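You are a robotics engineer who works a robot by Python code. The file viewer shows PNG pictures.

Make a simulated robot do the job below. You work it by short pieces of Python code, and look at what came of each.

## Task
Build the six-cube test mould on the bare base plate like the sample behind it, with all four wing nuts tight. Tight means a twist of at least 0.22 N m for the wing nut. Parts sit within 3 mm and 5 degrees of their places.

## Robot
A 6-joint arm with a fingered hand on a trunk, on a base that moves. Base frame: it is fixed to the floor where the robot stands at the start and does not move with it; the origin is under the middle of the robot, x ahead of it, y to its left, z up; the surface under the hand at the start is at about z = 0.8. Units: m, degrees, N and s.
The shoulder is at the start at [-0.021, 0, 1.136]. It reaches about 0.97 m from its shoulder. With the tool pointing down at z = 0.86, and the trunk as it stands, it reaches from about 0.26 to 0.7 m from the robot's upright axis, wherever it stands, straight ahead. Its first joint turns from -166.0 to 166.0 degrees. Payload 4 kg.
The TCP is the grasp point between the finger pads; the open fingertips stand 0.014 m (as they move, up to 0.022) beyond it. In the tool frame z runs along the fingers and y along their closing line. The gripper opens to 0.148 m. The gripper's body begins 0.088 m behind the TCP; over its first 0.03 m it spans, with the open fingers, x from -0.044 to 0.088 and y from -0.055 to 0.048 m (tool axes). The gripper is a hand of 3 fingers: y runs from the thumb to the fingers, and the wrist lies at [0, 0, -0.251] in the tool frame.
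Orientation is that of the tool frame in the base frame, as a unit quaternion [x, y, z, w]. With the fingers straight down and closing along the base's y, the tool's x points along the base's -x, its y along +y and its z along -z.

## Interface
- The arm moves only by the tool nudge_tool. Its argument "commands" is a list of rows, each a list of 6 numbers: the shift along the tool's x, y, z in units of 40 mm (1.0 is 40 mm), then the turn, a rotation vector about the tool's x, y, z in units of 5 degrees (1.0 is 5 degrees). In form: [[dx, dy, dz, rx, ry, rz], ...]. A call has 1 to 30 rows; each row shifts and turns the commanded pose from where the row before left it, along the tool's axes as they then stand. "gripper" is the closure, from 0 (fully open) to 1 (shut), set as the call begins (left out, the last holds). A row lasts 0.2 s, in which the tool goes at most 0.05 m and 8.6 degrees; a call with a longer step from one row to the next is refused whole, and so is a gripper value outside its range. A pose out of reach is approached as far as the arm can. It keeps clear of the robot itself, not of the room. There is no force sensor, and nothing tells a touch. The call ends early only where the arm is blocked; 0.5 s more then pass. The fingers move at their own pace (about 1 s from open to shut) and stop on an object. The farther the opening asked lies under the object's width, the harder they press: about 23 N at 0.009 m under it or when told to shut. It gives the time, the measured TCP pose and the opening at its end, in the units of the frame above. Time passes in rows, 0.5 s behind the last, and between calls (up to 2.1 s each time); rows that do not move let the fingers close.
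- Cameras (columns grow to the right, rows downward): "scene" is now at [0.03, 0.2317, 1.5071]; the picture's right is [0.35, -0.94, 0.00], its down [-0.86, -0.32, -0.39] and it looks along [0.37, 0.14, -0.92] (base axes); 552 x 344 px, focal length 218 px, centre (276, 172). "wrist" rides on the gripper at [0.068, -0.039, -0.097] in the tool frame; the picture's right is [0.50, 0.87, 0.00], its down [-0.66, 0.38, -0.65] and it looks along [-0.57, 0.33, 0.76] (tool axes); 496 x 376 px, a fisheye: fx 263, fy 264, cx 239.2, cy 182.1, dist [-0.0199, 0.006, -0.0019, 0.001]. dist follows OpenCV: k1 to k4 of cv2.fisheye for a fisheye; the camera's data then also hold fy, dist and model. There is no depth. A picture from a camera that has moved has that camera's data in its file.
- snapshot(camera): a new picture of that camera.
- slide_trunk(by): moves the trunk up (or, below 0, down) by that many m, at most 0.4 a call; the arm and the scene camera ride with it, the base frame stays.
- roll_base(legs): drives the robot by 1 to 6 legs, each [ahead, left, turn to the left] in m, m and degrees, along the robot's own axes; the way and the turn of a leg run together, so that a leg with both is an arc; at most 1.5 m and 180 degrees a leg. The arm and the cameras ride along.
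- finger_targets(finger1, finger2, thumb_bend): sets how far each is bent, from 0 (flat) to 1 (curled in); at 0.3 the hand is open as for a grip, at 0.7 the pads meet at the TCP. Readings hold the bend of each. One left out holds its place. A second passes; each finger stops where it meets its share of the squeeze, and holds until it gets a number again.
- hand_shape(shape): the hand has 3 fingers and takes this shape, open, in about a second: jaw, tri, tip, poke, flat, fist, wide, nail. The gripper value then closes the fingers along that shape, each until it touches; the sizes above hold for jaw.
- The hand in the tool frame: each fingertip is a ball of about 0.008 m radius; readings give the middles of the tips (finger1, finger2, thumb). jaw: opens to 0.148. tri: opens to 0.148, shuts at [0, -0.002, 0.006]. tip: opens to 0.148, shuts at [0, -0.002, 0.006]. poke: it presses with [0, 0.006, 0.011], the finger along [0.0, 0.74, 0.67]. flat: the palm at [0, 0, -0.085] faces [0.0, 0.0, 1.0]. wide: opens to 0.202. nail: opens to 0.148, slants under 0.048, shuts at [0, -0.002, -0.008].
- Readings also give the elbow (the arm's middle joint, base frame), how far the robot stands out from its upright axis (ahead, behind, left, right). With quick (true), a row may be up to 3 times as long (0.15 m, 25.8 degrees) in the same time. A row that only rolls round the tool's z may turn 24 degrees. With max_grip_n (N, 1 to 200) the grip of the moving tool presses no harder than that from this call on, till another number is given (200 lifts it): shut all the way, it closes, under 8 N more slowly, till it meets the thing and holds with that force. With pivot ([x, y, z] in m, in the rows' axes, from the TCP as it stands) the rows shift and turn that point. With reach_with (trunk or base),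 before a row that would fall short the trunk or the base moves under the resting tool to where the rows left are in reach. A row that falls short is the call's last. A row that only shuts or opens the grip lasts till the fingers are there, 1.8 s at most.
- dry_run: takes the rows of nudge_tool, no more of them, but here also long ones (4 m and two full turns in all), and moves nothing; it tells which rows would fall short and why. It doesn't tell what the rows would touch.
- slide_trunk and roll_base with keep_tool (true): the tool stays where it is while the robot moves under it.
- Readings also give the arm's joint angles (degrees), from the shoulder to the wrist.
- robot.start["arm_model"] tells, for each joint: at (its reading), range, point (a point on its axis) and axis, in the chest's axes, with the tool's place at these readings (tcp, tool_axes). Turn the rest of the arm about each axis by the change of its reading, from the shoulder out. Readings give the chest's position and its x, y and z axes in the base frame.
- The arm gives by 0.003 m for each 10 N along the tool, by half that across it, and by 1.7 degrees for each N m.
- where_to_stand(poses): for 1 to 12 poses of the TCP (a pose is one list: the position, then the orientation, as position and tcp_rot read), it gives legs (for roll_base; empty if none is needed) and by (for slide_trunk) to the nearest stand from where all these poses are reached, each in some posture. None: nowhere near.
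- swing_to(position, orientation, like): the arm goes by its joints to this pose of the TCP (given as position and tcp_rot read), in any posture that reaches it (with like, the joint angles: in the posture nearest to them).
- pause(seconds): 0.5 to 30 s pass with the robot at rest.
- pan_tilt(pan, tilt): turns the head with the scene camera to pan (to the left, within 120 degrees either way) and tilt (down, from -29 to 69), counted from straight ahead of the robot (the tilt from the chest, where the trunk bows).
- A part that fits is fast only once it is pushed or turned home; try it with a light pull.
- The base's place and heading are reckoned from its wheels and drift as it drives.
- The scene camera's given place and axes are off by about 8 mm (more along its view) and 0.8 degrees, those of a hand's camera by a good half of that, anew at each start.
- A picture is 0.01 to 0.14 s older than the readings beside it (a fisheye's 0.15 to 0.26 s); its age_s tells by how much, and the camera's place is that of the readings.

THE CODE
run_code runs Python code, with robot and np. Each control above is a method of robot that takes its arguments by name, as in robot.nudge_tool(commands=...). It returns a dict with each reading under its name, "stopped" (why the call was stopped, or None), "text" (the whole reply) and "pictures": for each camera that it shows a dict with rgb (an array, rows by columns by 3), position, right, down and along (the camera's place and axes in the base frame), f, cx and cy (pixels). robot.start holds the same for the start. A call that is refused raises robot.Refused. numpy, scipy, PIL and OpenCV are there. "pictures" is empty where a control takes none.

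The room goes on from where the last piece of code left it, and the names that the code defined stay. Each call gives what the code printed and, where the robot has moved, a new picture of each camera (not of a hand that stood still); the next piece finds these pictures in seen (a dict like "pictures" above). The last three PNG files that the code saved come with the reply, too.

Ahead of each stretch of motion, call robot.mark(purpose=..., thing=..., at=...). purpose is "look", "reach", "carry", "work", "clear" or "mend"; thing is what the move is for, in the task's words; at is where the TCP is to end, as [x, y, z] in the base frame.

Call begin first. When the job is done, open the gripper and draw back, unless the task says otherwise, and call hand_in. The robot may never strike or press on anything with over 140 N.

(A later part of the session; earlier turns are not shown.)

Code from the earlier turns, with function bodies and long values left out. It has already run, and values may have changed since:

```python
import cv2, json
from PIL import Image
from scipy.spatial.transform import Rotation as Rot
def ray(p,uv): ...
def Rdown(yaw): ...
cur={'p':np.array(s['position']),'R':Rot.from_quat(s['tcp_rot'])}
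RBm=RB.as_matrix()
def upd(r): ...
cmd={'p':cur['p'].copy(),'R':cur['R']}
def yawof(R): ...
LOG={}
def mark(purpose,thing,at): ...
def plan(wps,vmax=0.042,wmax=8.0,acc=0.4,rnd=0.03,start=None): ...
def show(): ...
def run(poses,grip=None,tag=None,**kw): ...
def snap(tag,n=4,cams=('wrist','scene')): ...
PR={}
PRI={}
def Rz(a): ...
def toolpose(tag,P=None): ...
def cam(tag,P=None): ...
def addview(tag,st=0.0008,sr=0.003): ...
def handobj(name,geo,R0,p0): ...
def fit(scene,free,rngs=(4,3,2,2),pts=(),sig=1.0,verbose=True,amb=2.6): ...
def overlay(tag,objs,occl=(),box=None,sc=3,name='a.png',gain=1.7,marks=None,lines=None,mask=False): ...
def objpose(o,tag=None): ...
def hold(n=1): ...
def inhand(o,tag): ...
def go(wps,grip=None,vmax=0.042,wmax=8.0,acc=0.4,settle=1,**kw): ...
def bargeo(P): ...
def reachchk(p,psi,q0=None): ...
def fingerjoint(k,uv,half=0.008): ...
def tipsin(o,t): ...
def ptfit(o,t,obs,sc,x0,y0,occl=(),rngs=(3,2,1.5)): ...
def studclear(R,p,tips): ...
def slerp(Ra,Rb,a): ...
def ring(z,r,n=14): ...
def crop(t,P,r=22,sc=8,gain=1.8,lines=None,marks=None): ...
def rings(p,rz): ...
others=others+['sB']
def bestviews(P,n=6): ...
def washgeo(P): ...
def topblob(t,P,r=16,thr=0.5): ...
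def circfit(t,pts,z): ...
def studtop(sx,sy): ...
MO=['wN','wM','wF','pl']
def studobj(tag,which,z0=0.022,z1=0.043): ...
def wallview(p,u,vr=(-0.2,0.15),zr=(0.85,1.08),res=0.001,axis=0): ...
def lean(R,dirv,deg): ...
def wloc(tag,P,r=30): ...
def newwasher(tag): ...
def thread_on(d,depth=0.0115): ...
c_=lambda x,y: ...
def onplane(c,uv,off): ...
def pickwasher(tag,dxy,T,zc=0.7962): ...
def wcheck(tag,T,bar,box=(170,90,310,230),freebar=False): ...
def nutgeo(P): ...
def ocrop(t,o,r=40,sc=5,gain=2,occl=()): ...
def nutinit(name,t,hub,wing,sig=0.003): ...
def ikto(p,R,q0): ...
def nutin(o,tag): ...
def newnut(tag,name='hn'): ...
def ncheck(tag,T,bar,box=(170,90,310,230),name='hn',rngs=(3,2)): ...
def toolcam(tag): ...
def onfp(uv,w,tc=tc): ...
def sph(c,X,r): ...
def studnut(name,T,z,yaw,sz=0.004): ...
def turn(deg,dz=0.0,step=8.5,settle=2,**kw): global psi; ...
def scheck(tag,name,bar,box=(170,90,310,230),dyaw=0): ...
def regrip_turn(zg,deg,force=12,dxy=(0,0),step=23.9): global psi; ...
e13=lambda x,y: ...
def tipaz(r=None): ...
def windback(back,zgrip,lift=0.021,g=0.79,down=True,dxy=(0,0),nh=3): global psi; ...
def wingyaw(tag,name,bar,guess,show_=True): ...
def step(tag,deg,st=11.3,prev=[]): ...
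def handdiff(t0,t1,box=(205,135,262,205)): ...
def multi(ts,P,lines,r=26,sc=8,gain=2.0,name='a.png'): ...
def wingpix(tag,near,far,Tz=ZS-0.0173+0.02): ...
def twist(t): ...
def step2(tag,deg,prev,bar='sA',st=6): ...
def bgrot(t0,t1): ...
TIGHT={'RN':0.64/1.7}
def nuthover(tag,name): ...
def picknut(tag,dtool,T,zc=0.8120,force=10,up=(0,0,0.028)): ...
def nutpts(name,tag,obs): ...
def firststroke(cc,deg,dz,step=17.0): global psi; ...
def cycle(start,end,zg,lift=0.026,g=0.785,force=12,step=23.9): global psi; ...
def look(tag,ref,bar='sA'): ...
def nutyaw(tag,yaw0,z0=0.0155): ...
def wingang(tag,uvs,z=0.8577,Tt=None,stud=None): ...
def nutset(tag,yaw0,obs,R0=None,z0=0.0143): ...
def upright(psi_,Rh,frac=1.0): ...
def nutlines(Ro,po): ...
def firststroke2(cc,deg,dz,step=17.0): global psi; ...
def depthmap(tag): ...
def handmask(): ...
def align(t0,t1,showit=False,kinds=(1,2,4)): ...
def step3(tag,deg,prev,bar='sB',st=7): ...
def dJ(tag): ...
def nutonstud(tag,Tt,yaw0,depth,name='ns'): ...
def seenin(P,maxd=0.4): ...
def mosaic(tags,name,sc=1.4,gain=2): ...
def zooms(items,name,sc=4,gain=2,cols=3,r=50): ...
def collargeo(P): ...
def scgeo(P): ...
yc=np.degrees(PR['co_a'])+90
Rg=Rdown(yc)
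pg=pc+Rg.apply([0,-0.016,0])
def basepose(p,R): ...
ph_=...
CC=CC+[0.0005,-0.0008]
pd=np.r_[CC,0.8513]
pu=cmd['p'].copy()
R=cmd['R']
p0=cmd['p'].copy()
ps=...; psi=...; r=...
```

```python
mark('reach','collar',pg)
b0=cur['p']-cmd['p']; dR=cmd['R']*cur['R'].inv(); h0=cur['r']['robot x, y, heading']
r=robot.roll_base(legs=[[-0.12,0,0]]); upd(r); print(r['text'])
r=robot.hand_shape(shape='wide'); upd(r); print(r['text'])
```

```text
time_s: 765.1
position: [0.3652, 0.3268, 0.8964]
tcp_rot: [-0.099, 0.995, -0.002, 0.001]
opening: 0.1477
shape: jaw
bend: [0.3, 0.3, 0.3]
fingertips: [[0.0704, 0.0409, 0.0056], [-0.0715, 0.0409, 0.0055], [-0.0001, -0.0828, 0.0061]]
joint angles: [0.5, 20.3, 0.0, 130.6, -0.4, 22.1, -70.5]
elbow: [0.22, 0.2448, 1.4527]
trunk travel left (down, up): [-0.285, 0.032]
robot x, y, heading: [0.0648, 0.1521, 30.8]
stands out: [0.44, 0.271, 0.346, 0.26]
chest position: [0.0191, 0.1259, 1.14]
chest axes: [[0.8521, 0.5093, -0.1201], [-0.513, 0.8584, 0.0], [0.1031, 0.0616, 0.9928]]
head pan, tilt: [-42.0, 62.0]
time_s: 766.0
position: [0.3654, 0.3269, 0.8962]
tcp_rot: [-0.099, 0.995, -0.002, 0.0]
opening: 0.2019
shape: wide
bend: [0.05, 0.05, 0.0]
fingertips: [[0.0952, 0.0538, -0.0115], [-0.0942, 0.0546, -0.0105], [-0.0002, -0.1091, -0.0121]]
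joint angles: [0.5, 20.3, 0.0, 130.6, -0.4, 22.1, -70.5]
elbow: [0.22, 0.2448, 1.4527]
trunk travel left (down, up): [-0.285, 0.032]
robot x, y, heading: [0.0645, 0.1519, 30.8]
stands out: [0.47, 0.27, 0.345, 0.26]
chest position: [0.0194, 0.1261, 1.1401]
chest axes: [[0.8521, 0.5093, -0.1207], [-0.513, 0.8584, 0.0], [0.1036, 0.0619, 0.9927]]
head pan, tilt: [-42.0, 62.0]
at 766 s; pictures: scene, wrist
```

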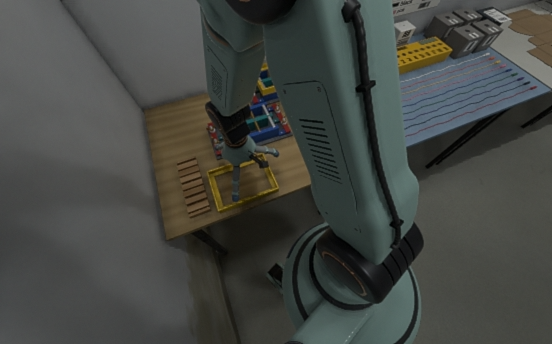

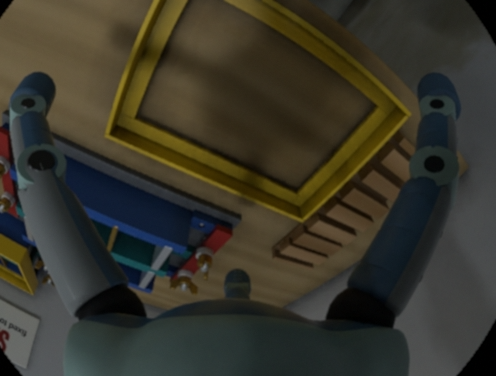

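```python
h1=cur['r']['robot x, y, heading']; Rd=Rot.from_euler('z',h1[2]-h0[2],degrees=True)
B0=RBm.T@np.r_[h0[:2],0]; B1=RBm.T@np.r_[h1[:2],0]
cmd['p']=B1+Rd.apply(cmd['p']-B0); cmd['R']=Rd*cmd['R']; show()
snap('c1_'[:-1]+'x') if 0 else None
snap('y1'); addview('y1',st=0.005,sr=0.012)
fit({'y1':(MO+['sB','co'],others)},['y1_'],rngs=(6,4,3,2),verbose=True)
for k in 'uva': PRI['co_'+k]=(PR['co_'+k],0.003 if k!='a' else 0.02)
fit({'y1':(MO+['sB','co'],others)},['y1_','co_'],rngs=(3,2,1.5),verbose=True)
print(twist('y1')); Rr,pr=inhand('co','y1'); print((pr*1000).round(1),Rr.round(3))
overlay('y1',MO+['sB','co'],occl=others,sc=2.5 if 0 else 3,gain=2,box=(0,0,470,330))
```

```text
t=766.0 stop=None p=[0.4245 0.2453 0.8962] yaw=-0.44 err_mm=[-1.8 -1.1  1.2] err_deg=[-0.23  0.03  0.6 ] open=0.2019 bend=[0.05, 0.05, 0.0] j=[0.5, 20.3, 0.0, 130.6, -0.4, 22.1, -70.5]
y1/wN n=183 mad=0.30; y1/wM n=75 mad=0.47; y1/wF n=51 mad=0.63; y1/pl n=116 mad=0.35; y1/sB n=95 mad=0.73; y1/co n=990 mad=0.18; 
y1_tx=1.57(0.10), y1_ty=-0.78(0.16), y1_tz=0.38(0.13), y1_rx=0.22(0.07), y1_ry=0.34(0.07), y1_rz=0.03(0.04)
y1/wN n=176 mad=0.22; y1/wM n=67 mad=0.39; y1/wF n=47 mad=0.56; y1/pl n=110 mad=0.30; y1/sB n=76 mad=0.41; y1/co n=989 mad=0.18; 
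co_u=423.10(0.22), co_v=261.76(0.47), co_a=-90.50(0.12), y1_tx=1.06(0.31), y1_ty=-1.44(0.59), y1_tz=0.30(0.15), y1_rx=0.28(0.10), y1_ry=0.24(0.09), y1_rz=0.24(0.13)
(np.float64(0.74), array([-0.4, -1.2,  0.6]))
[ 2.6 16.4 95.6] [[ 0.003 -1.     0.004]
 [-1.    -0.003  0.001]
 [-0.001 -0.004 -1.   ]]
at 766 s; pictures: a.png
```

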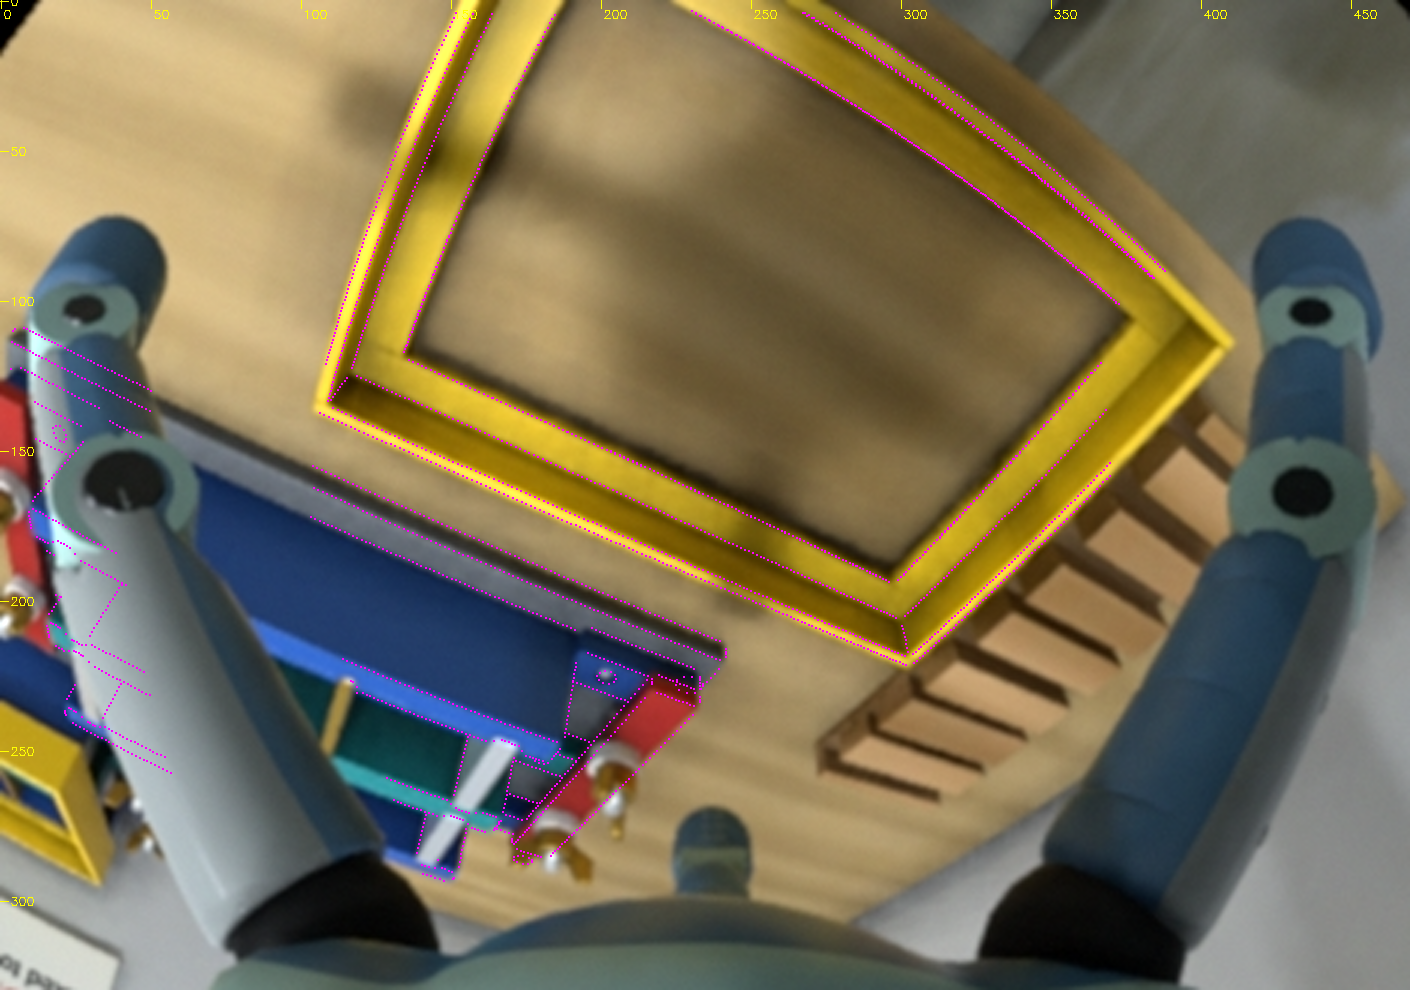

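```python
def jointpos(tag,uv,k,off=0.0095):
    c=cam(tag); R,p=toolpose(tag); d=R.T@ray(c,np.array(uv,float)); o=R.T@(c['position']-p)
    a=np.radians([30,150,-90][k]); e=np.array([np.cos(a),np.sin(a),0]); n=np.array([-e[1],e[0],0]); n*=np.sign(n@o)
    s=(off-n@o)/(n@d); X=o+s*d; return np.round([X@e*1000,X[2]*1000],1)
print('wide thumb D,K',jointpos('y1',(28,102.5),2),jointpos('y1',(41,161),2),'f1',jointpos('y1',(436.5,103),0),jointpos('y1',(434,163.5),0))
print('jaw thumb D,K',jointpos('r12',(87,102),2),jointpos('r12',(75,157),2),'f1',jointpos('r12',(390,104),0),jointpos('r12',(402,160),0))
```

```text
wide thumb D,K [ 98.4 -33.4] [ 75.  -56.3] f1 [ 94.8 -30.1] [ 75.2 -56.7]
jaw thumb D,K [ 77.6 -17.4] [ 65.8 -48.6] f1 [ 77.9 -18.6] [ 66.6 -49.8]
at 766 s; pictures: none, as the robot has not moved
```

```python
def fingerspheres(tips):
    out=[]
    for k,tip in enumerate(tips):
        tip=np.array(tip); a=np.radians([30,150,-90][k]); e=np.array([np.cos(a),np.sin(a),0]); rt=tip@e; lat=tip-rt*e; lat[2]=0
        xs=[0.006,0.04,0.082,0.109]
        K=e*np.interp(rt,xs,[0.039,0.062,0.066,0.075])+[0,0,np.interp(rt,xs,[-0.0415,-0.0478,-0.0504,-0.0565])]+lat*0.45
        D=e*np.interp(rt,xs,[0.0225,0.054,0.078,0.095] if k<2 else [0.018,0.050,0.078,0.097])+[0,0,np.interp(rt,xs,[-0.010,-0.0134,-0.0176,-0.031] if k<2 else [-0.014,-0.017,-0.0176,-0.033])]+lat*0.8
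        B0=e*0.038+[0,0,-0.087]
        for A_,B_,r0,r1 in((B0,K,0.009,0.0105),(K,D,0.0108,0.0108),(D,tip,0.011,0.0085)):
            for a in np.linspace(0,1,8): out.append((k,A_+(B_-A_)*a,r0+(r1-r0)*a))
    return out
Rm,pm=toolpose('y1'); pc=objpose('co','y1')[1]
want=pc-Rg.apply([0,0.016,0]); want[2]=0.8225
pd=cmd['p']+(want-pm); Rq=Rdown(yawof(cmd['R'])-0.1); print(pd,yawof(cmd['R']))
mark('reach','collar',pd)
go([(pd,Rq)],vmax=0.018,acc=0.4,settle=1)
run(hold(4),grip=0.14,max_grip_n=20); print(tipaz(),cur['r']['opening'])
snap('y2'); addview('y2',st=0.003,sr=0.008)
fit({'y2':(MO+['sB','co'],others)},['y2_'],rngs=(4,3,2),verbose=1); print(twist('y2')); tipsin('co','y2')
overlay('y2',MO+['sB','co'],occl=others,sc=3,gain=2,box=(0,0,470,330))
```

```text
[0.4233 0.2469 0.8219] -1.038773866500402
t=767.6 stop=None p=[0.4219 0.2446 0.8211] yaw=-0.44 err_mm=[-1.3 -2.3 -0.8] err_deg=[-0.23  0.03  0.7 ] open=0.2022 bend=[0.04, 0.04, 0.0] j=[0.3, 32.0, 0.0, 130.0, -0.9, 11.2, -69.8]
t=769.2 stop=None p=[0.4207 0.2449 0.8228] yaw=-0.44 err_mm=[-2.6 -2.   0.9] err_deg=[-0.24 -0.09  0.7 ] open=0.1789 bend=[0.19, 0.19, 0.14] j=[0.3, 31.8, 0.0, 130.1, -0.8, 11.1, -69.9]
('r', array([94.9, 95.4, 95.5]), 'lat', array([-0.2,  1.4,  0.3]), 'z', array([-3.2, -3.2, -2.3])) 0.1789
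y2/wN n=122 mad=0.26; y2/wM n=57 mad=0.14; y2/wF n=49 mad=0.51; y2/pl n=60 mad=0.54; y2/sB n=9 mad=0.21; y2/co n=870 mad=0.20; 
(np.float64(0.98), array([ 0.2, -1.4,  0.3]))
tips in object frame [array([-30.6, -82.1,  25.3]), array([-30.8,  83.5,  25.7]), array([111.7,   0.7,  24.4])]
at 769 s; pictures: scene, wrist, a.png
```

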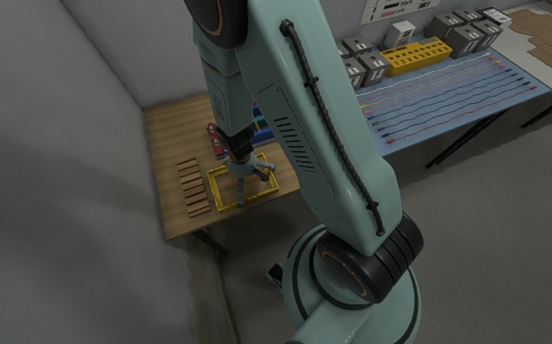

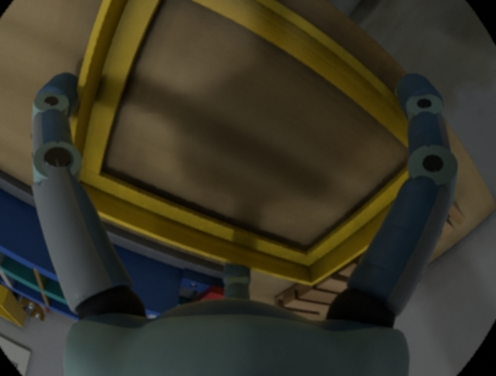

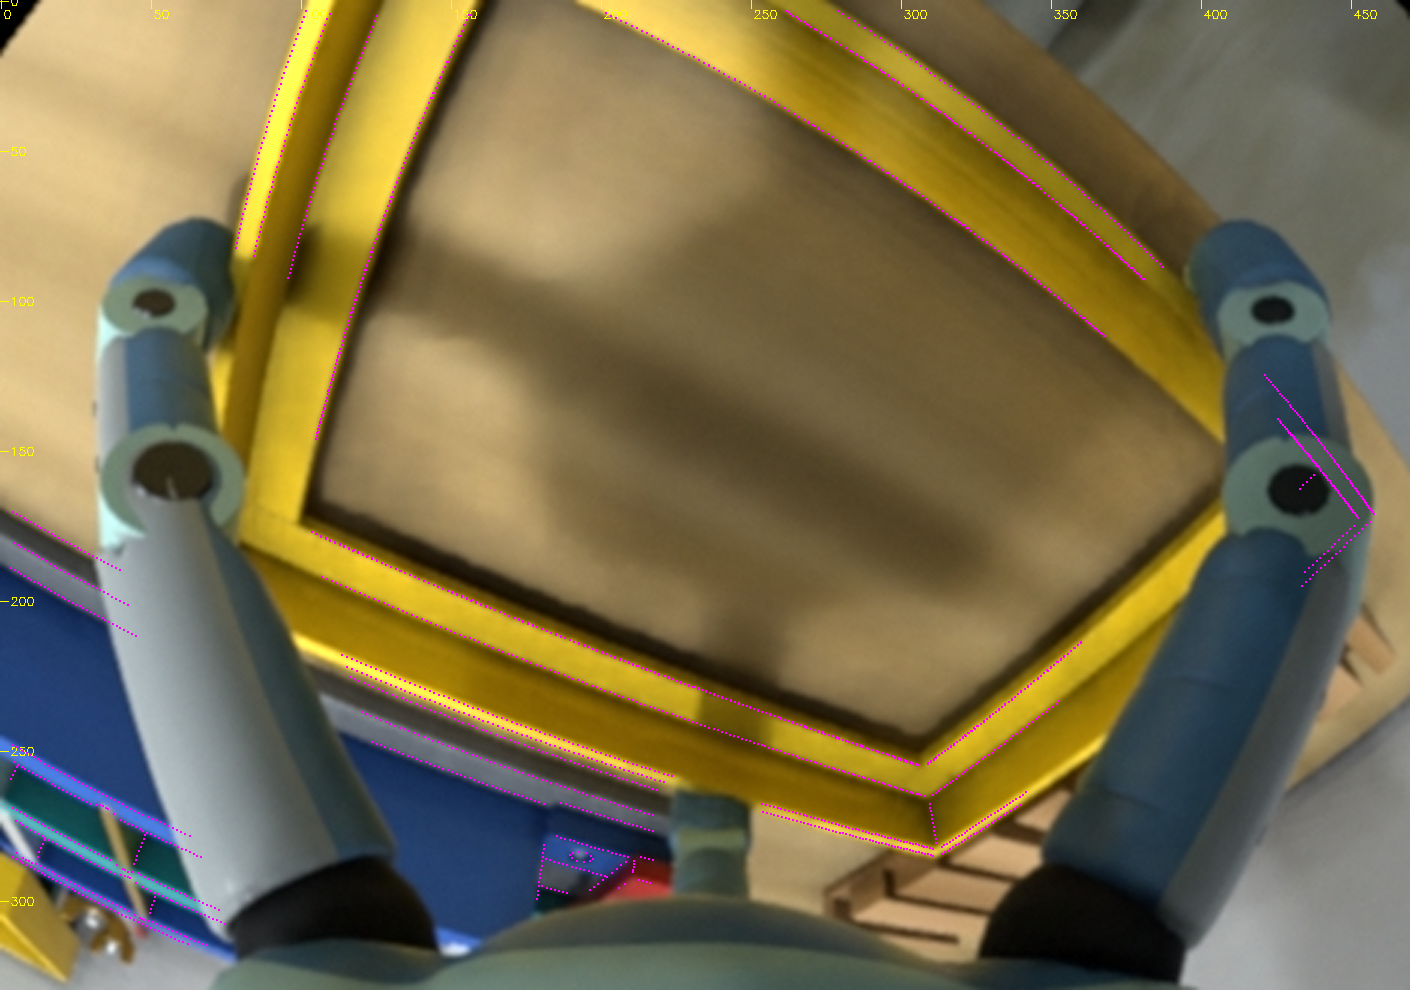

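```python
run(hold(2),grip=0.17,max_grip_n=20); print(tipaz(),cur['r']['opening'])
pl_=objpose('pl','y2')[1]; mark('carry','collar',pl_+[0,-0.016,0.075])
go([(cmd['p']+[0,0,0.02],cmd['R'])],vmax=0.007,acc=0.4,settle=2); print(tipaz(),cur['r']['opening'])
Rh,ph=inhand('co','y2'); handobj('hc','collar',Rh,ph)
snap('y3'); addview('y3',st=0.003,sr=0.008)
fit({'y3':(MO+['sB'],others+['hc'])},['y3_'],rngs=(4,3,2),verbose=1)
fit({'y3':(['hc'],[])},['hc_'],rngs=(6,4,3,2),verbose=True); print(twist('y3'),(ph*1000).round(1)); tipsin('hc','y3'); print(objpose('hc','y3'))
overlay('y3',MO+['sB','hc'],occl=others,sc=3,gain=2,box=(0,0,470,330))
```

```text
t=769.8 stop=None p=[0.4207 0.2447 0.823 ] yaw=-0.55 err_mm=[-2.5 -2.2  1.1] err_deg=[-0.25 -0.2   0.59] open=0.1788 bend=[0.19, 0.19, 0.15] j=[0.4, 31.8, 0.0, 130.1, -1.0, 11.2, -69.7]
('r', array([94.9, 94.9, 95.5]), 'lat', array([-0.2,  0.5,  0.3]), 'z', array([-3.2, -2.4, -2.3])) 0.1788
t=771.5 stop=None p=[0.4213 0.246  0.8411] yaw=-0.55 err_mm=[-2.  -0.9 -0.8] err_deg=[-0.24 -0.09  0.59] open=0.1777 bend=[0.19, 0.2, 0.15] j=[0.2, 28.5, 0.0, 130.7, -1.2, 13.9, -69.5]
('r', array([95. , 93.7, 90.7]), 'lat', array([-2.4,  0.7,  0.3]), 'z', array([-2.9, -2. , -0.6])) 0.1777
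y3/wN n=148 mad=0.10; y3/wM n=61 mad=0.15; y3/wF n=52 mad=0.33; y3/pl n=31 mad=0.50; y3/sB n=30 mad=0.25; 
y3/hc n=705 mad=0.16; 
hc_tx=1.24(0.07), hc_rx=0.14(0.09), hc_ty=16.37(0.13), hc_ry=0.93(0.15), hc_tz=23.27(0.18), hc_rz=-0.39(0.08)
(np.float64(0.68), array([-1.7, -0.4,  0.7])) [ 0.4 16.2 22.2]
tips in object frame [array([-29. , -82.6,  24.8]), array([-29.7,  82.3,  26.9]), array([107.2,   0.4,  23.5])]
(array([[-0.0071,  0.9998,  0.0196],
       [-0.9999, -0.0072,  0.0085],
       [ 0.0087, -0.0196,  0.9998]]), array([0.4204, 0.2628, 0.8193]))
at 772 s; pictures: scene, wrist, a.png
```

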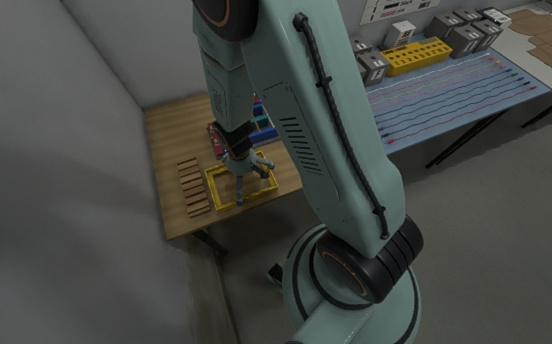

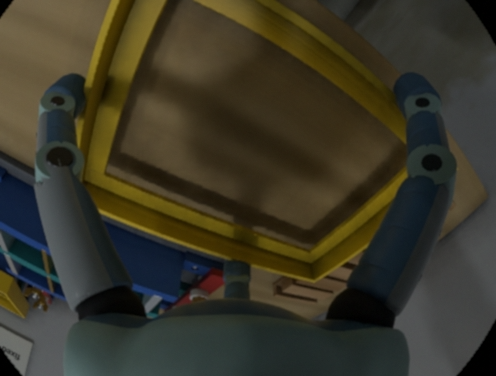

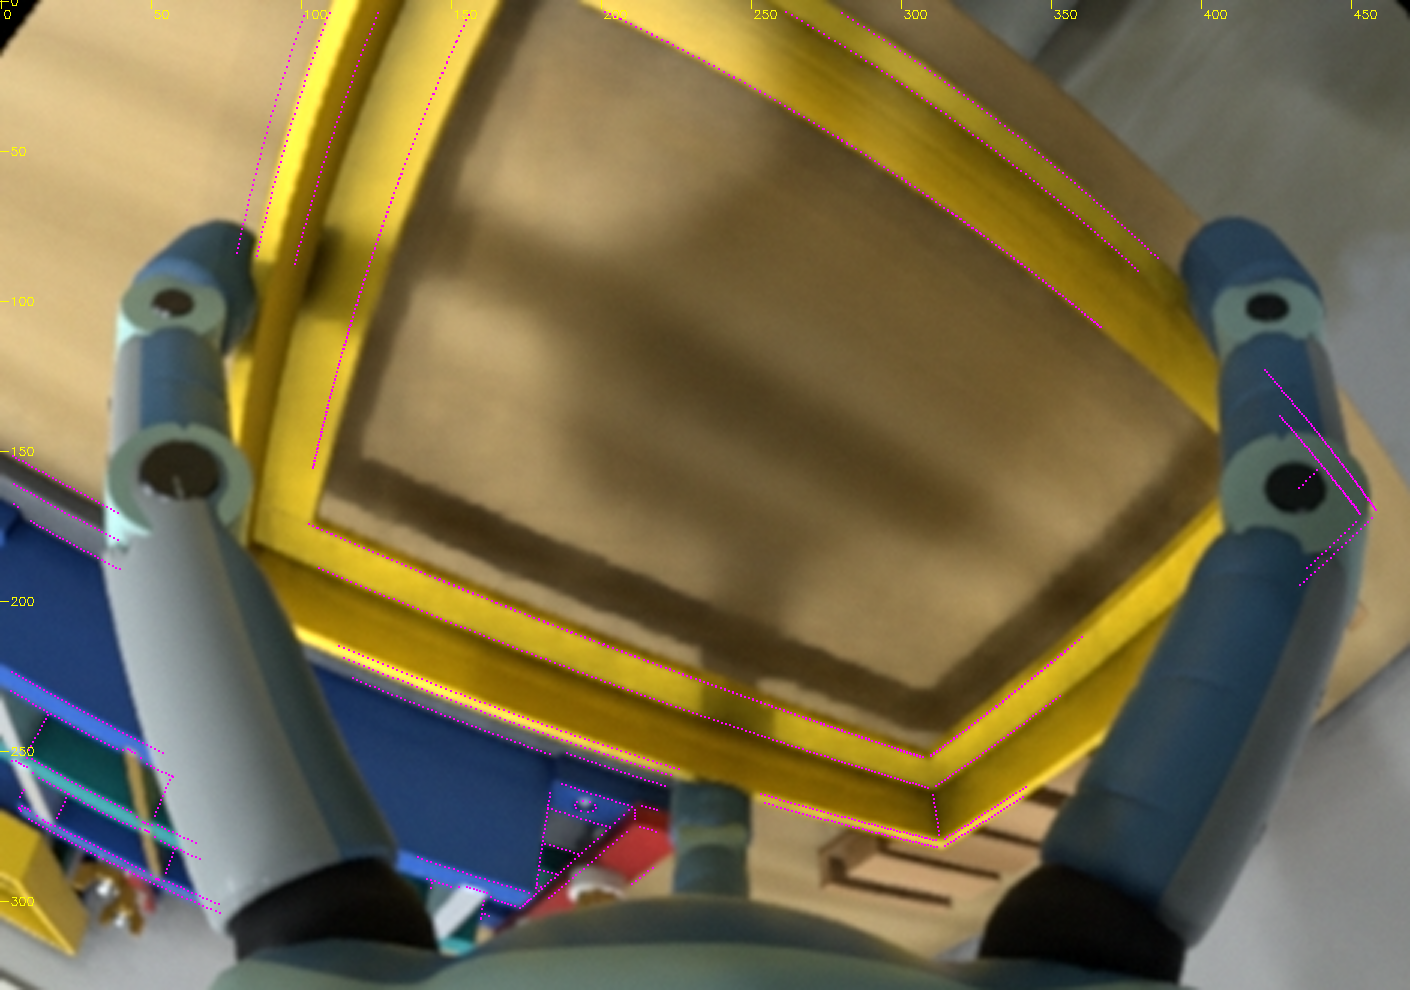

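```python
PR['hc_ty']=0.0200; PRI['hc_ty']=(0.020,0.005)
fit({'y3':(['hc'],[])},['hc_'],rngs=(6,4,3,2),verbose=True); tipsin('hc','y3'); print(objpose('hc','y3'))
overlay('y3',MO+['sB','hc'],occl=others,sc=3,gain=2,box=(0,0,470,330))
```

```text
y3/hc n=896 mad=0.22; 
hc_tx=0.64(0.06), hc_rx=0.50(0.08), hc_ty=18.93(0.07), hc_ry=-0.11(0.15), hc_tz=24.92(0.17), hc_rz=-0.18(0.06)
tips in object frame [array([-26. , -82.8,  28.1]), array([-27.2,  82.1,  27.2]), array([109.9,   0.6,  24.4])]
(array([[-0.0107,  0.9999,  0.0014],
       [-0.9998, -0.0107,  0.0149],
       [ 0.0149, -0.0012,  0.9999]]), array([0.4211, 0.2653, 0.8176]))
at 772 s; pictures: a.png
```

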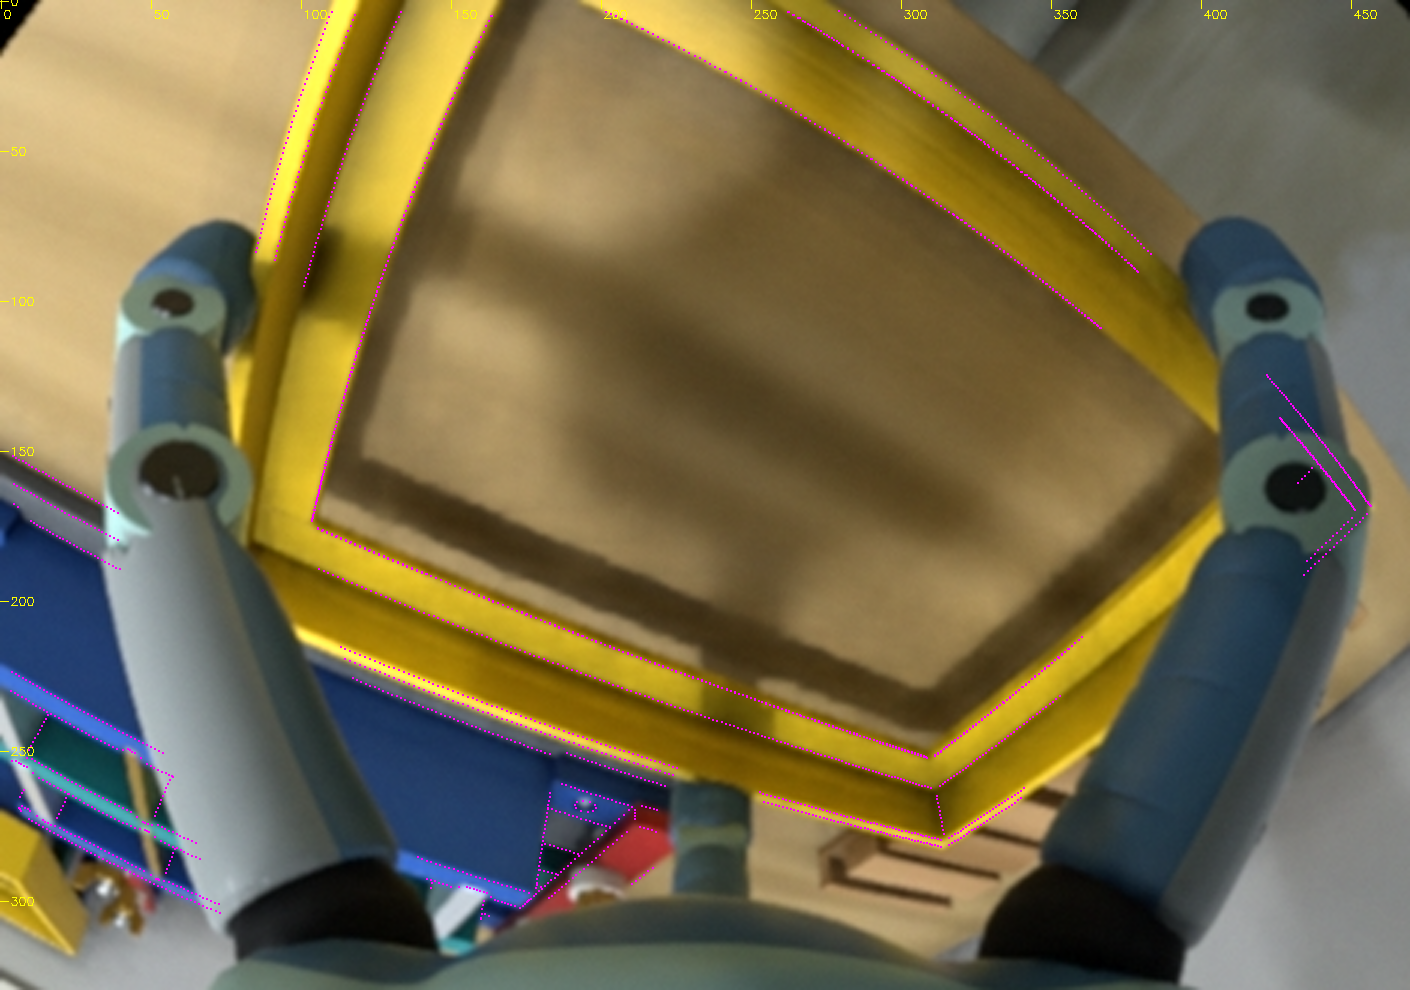

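```python
r=robot.pause(seconds=1.0); upd(r); print(tipaz(),r['opening'])
snap('y4'); addview('y4',st=0.003,sr=0.008)
fit({'y4':(MO+['sB'],others+['hc'])},['y4_'],rngs=(4,3,2),verbose=1)
fit({'y4':(['hc'],[])},['hc_'],rngs=(3,2,1.5),verbose=True); tipsin('hc','y4')
a=LOG['y3']['wrist']['rgb']; b=LOG['y4']['wrist']['rgb']
Image.fromarray(cv2.resize(np.clip(128+6*(b-a),0,255).astype(np.uint8),None,fx=2,fy=2)).save('a.png')
```

```text
('r', array([93.6, 93.7, 90.7]), 'lat', array([-0.7,  0.7,  0.3]), 'z', array([-3.6, -2. , -0.6])) 0.1781
y4/wN n=146 mad=0.09; y4/wM n=59 mad=0.15; y4/wF n=51 mad=0.37; y4/pl n=28 mad=0.50; y4/sB n=30 mad=0.22; 
y4/hc n=888 mad=0.20; 
hc_tx=0.53(0.06), hc_rx=0.66(0.08), hc_ty=18.98(0.08), hc_ry=-0.21(0.16), hc_tz=24.91(0.18), hc_rz=-0.17(0.07)
tips in object frame [array([-26.6, -80.9,  29. ]), array([-27.1,  82. ,  27.2]), array([110. ,   0.6,  24.1])]
at 773 s; pictures: scene, wrist, a.png
```

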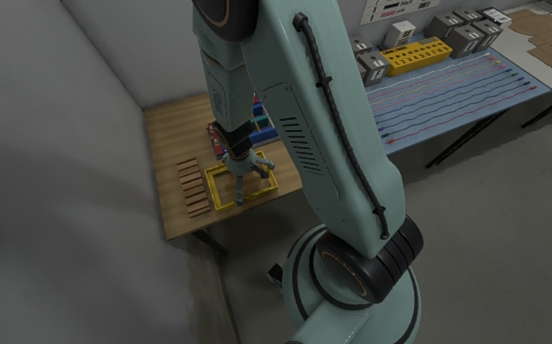

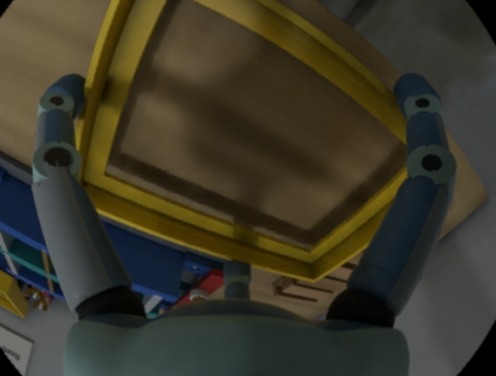

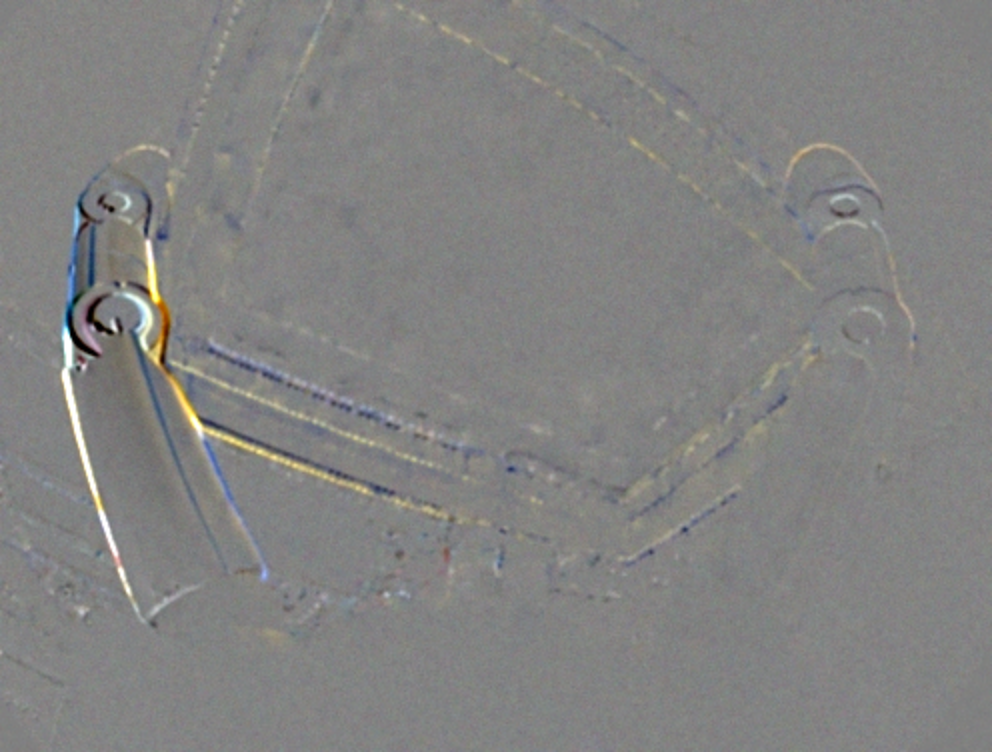

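```python
Rp,pp_=objpose('pl','y4'); Rdes=Rp@Rz(np.radians(0.05))
def collarcmd(tag,z,d=(0,0),dyaw=0):
    Ro,po=objpose('hc',tag); Rm,pm=toolpose(tag); Rd_=Rz(np.radians(dyaw))@Rdes; Dq=Rd_@Ro.T
    pdes=np.array([pp_[0]+d[0],pp_[1]+d[1],z]); ptool=pdes+Dq@(pm-po)
    return LOG[tag]['cp']+(ptool-pm), Rot.from_matrix(Dq)*LOG[tag]['cR']
def collarerr(tag):
    Ro,po=objpose('hc',tag); e=Rot.from_matrix(Ro@Rdes.T).as_rotvec(degrees=True)
    cz=[(po+Ro@[sx*0.103,sy*0.074,0])[2] for sx,sy in((-1,-1),(-1,1),(1,1),(1,-1))]
    print('collar - place: du,dv mm',((po-pp_)[:2]*1000).round(2),'rot',e.round(2),'bottom z',np.round(np.array(cz)*1000,1),'(LN,LF,RF,RN)')
def collarlook(tag,rngs=(3,2,1.5),st=0.003):
    snap(tag); addview(tag,st=st,sr=0.008)
    fit({tag:(['hc'],[])},['hc_'],rngs=(3,2,1.5),verbose=0)
    fit({tag:(MO+['sB']+others[3:11],others+['hc'])},[tag+'_'],rngs=(5,3,2,1.5),verbose=1)
    fit({tag:(['hc'],[])},['hc_'],rngs=(2,1.5),verbose=True); tipsin('hc',tag); print(twist(tag)); collarerr(tag)
    overlay(tag,MO+['sB','hc']+others[3:11],occl=others,sc=3,gain=2,box=(0,0,470,330))
pe,Re=collarcmd('y4',0.8655); print(pe,yawof(Re),Re.apply([0,0,-1]).round(3))
p0=cmd['p']; wp=[(np.array([p0[0]+0.035,p0[1]-0.008,pe[2]+0.008]),cmd['R']),(pe+[-0.004,0.001,0.008],Re),(pe,Re)]
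ps=plan(wp,vmax=0.022,acc=0.3); ps=ps[:-1]+plan([(pe,Re)],vmax=0.004,start=ps[-2]); print(len(ps))
mark('carry','collar',pe-[0,0,0.0135])
run(ps+[ps[-1]]*2); print(tipaz()); collarlook('y5')
```

```text
[0.6336 0.1451 0.8895] -1.519773767555549 [-0.    -0.018  1.   ]
18
t=777.0 stop=None p=[0.6318 0.1454 0.8902] yaw=-0.89 err_mm=[-1.8  0.3  0.7] err_deg=[-0.45  0.06  0.63] open=0.1782 bend=[0.2, 0.2, 0.15] j=[17.6, 39.6, 0.0, 91.0, 3.9, 42.9, -90.3]
('r', array([94.2, 93.7, 91.8]), 'lat', array([ 0.1,  0.7, -0.5]), 'z', array([-3.5, -2. , -2. ]))
y5/wM n=269 mad=0.27; y5/wF n=231 mad=0.27; y5/pl n=41 mad=0.50; y5/sB n=31 mad=0.22; y5/sN0 n=39 mad=0.57; y5/sN1 n=130 mad=0.43; y5/sN2 n=162 mad=0.22; y5/sN3 n=165 mad=0.59; y5/sF1 n=96 mad=0.14; y5/sF0 n=89 mad=0.27; y5/sF3 n=138 mad=0.58; y5/sF2 n=119 mad=0.14; 
y5/hc n=872 mad=0.22; 
hc_tx=0.28(0.06), hc_rx=0.72(0.09), hc_ty=18.93(0.07), hc_ry=-0.21(0.14), hc_tz=25.18(0.15), hc_rz=-0.15(0.06)
tips in object frame [array([-27.6, -81.3,  29.2]), array([-27.2,  81.7,  27.4]), array([111.1,   1.2,  25.6])]
(np.float64(0.44), array([0.2, 1.6, 0.3]))
collar - place: du,dv mm [2.1  1.71] rot [-0.17  0.08 -0.22] bottom z [864.7 864.5 865.1 865.3] (LN,LF,RF,RN)
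at 777 s; pictures: scene, wrist, a.png
```

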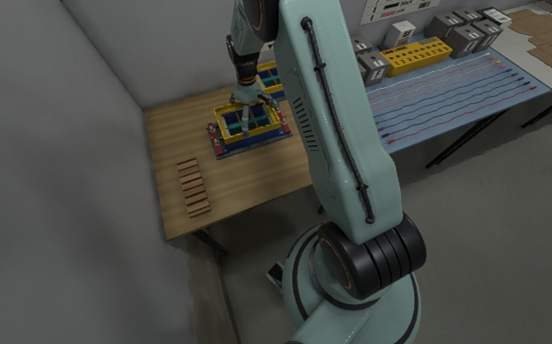

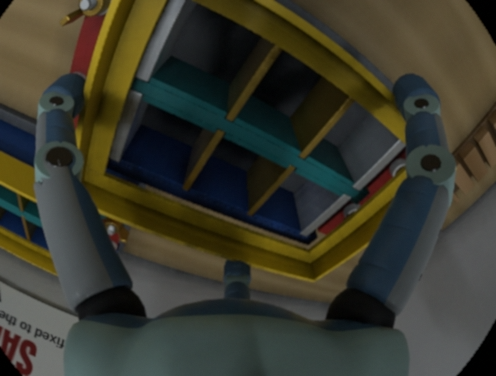

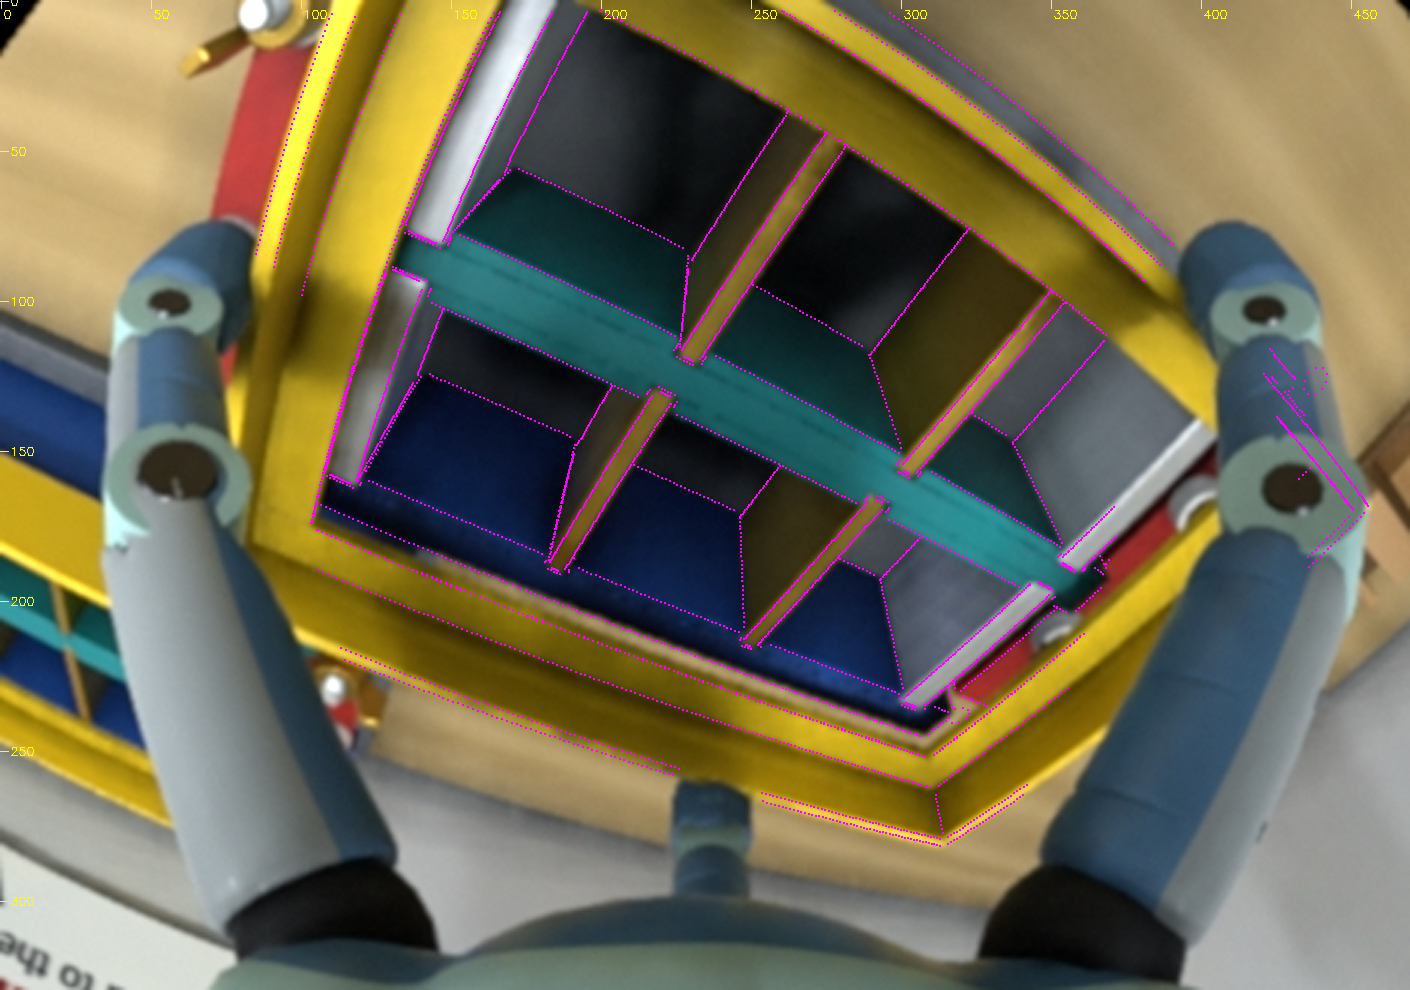

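```python
pe,Re=collarcmd('y5',0.8618); print((pe-cmd['p'])*1000)
go([(pe,Re)],vmax=0.0025,acc=1,settle=2); collarlook('y6')
```

```text
[-2.0589 -1.7823 -3.1601]
t=778.3 stop=None p=[0.6293 0.1446 0.8868] yaw=-0.89 err_mm=[-2.2  1.2  0.4] err_deg=[-0.43 -0.23  0.4 ] open=0.1780 bend=[0.2, 0.2, 0.15] j=[17.9, 39.6, 0.0, 91.6, 4.6, 42.1, -91.1]
y6/wN n=59 mad=0.59; y6/wM n=254 mad=0.27; y6/wF n=215 mad=0.39; y6/pl n=40 mad=0.66; y6/sB n=29 mad=0.33; y6/sN0 n=44 mad=0.53; y6/sN1 n=135 mad=0.36; y6/sN2 n=167 mad=0.20; y6/sN3 n=172 mad=0.45; y6/sF1 n=96 mad=0.14; y6/sF0 n=89 mad=0.30; y6/sF3 n=135 mad=0.58; y6/sF2 n=116 mad=0.26; 
y6/hc n=875 mad=0.21; 
hc_tx=0.26(0.06), hc_rx=1.07(0.09), hc_ty=18.71(0.07), hc_ry=-0.30(0.15), hc_tz=25.13(0.17), hc_rz=-0.21(0.07)
tips in object frame [array([-26.5, -80.9,  29.2]), array([-27.1,  81.8,  27.4]), array([111. ,   1.1,  24.9])]
(np.float64(0.15), array([0.7, 1.8, 1.3]))
collar - place: du,dv mm [0.59 0.02] rot [-0.27 -0.18 -0.24] bottom z [862.2 862.6 863.6 863.1] (LN,LF,RF,RN)
at 778 s; pictures: scene, wrist, a.png
```

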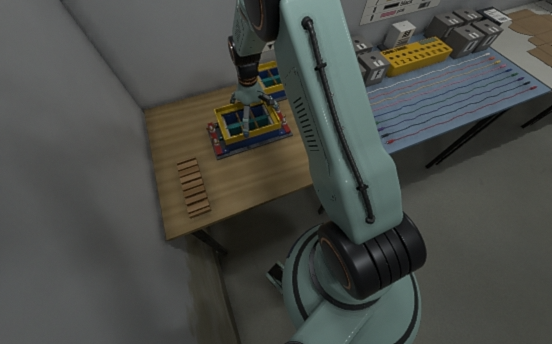

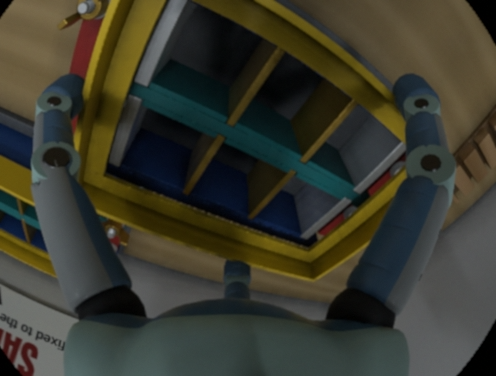

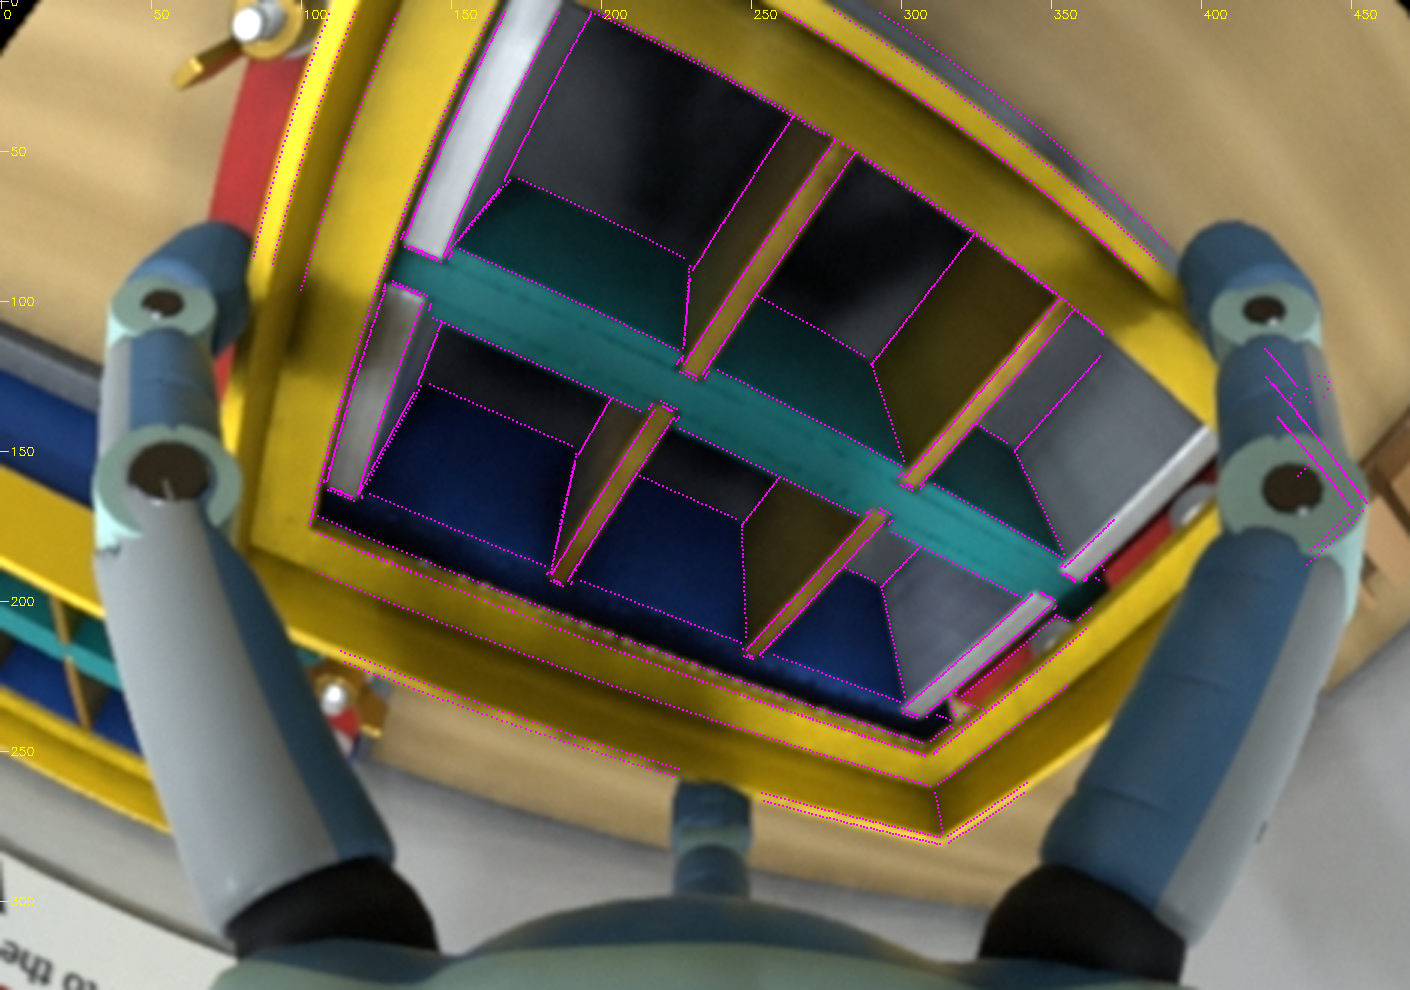

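```python
pe,Re=collarcmd('y6',0.8565,d=(-0.0001,0)); print((pe-cmd['p'])*1000)
pa=pe.copy(); pa[2]=cmd['p'][2]-0.001
run([(pa,Re)]+plan([(pe,Re)],vmax=0.002,acc=1,start=(pa,Re))+[(pe,Re)]*2); print(tipaz()); collarlook('y7')
```

```text
[-0.529  -0.134  -6.4682]
t=780.0 stop=None p=[0.6301 0.1418 0.8819] yaw=-0.67 err_mm=[-0.9 -1.4  2. ] err_deg=[0.07 0.3  0.4 ] open=0.1623 bend=[0.23, 0.24, 0.21] j=[18.4, 40.4, 0.0, 91.2, 5.4, 42.2, -92.6]
('r', array([90.2, 89.3, 87.5]), 'lat', array([-5.1,  5.6,  0.1]), 'z', array([0.3, 1.2, 1.7]))
y7/wN n=66 mad=0.30; y7/wM n=259 mad=0.23; y7/wF n=104 mad=0.68; y7/pl n=41 mad=1.05; y7/sB n=18 mad=1.80; y7/sN0 n=21 mad=0.63; y7/sN1 n=141 mad=0.31; y7/sN2 n=169 mad=0.21; y7/sN3 n=171 mad=1.15; y7/sF1 n=93 mad=0.25; y7/sF0 n=82 mad=0.16; y7/sF3 n=110 mad=0.38; y7/sF2 n=118 mad=0.29; 
y7/hc n=708 mad=0.19; 
hc_tx=1.00(0.06), hc_rx=2.24(0.09), hc_ty=18.74(0.12), hc_ry=0.56(0.15), hc_tz=26.42(0.18), hc_rz=0.13(0.06)
tips in object frame [array([-20.1, -80.1,  26. ]), array([-20.6,  80.5,  27. ]), array([107.1,   1.5,  20.4])]
(np.float64(0.23), array([-0. ,  0.3,  2.1]))
collar - place: du,dv mm [-1.63 -1.41] rot [-1.25  1.04 -0.24] bottom z [855.  852.4 857.  859.6] (LN,LF,RF,RN)
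at 780 s; pictures: scene, wrist, a.png
```

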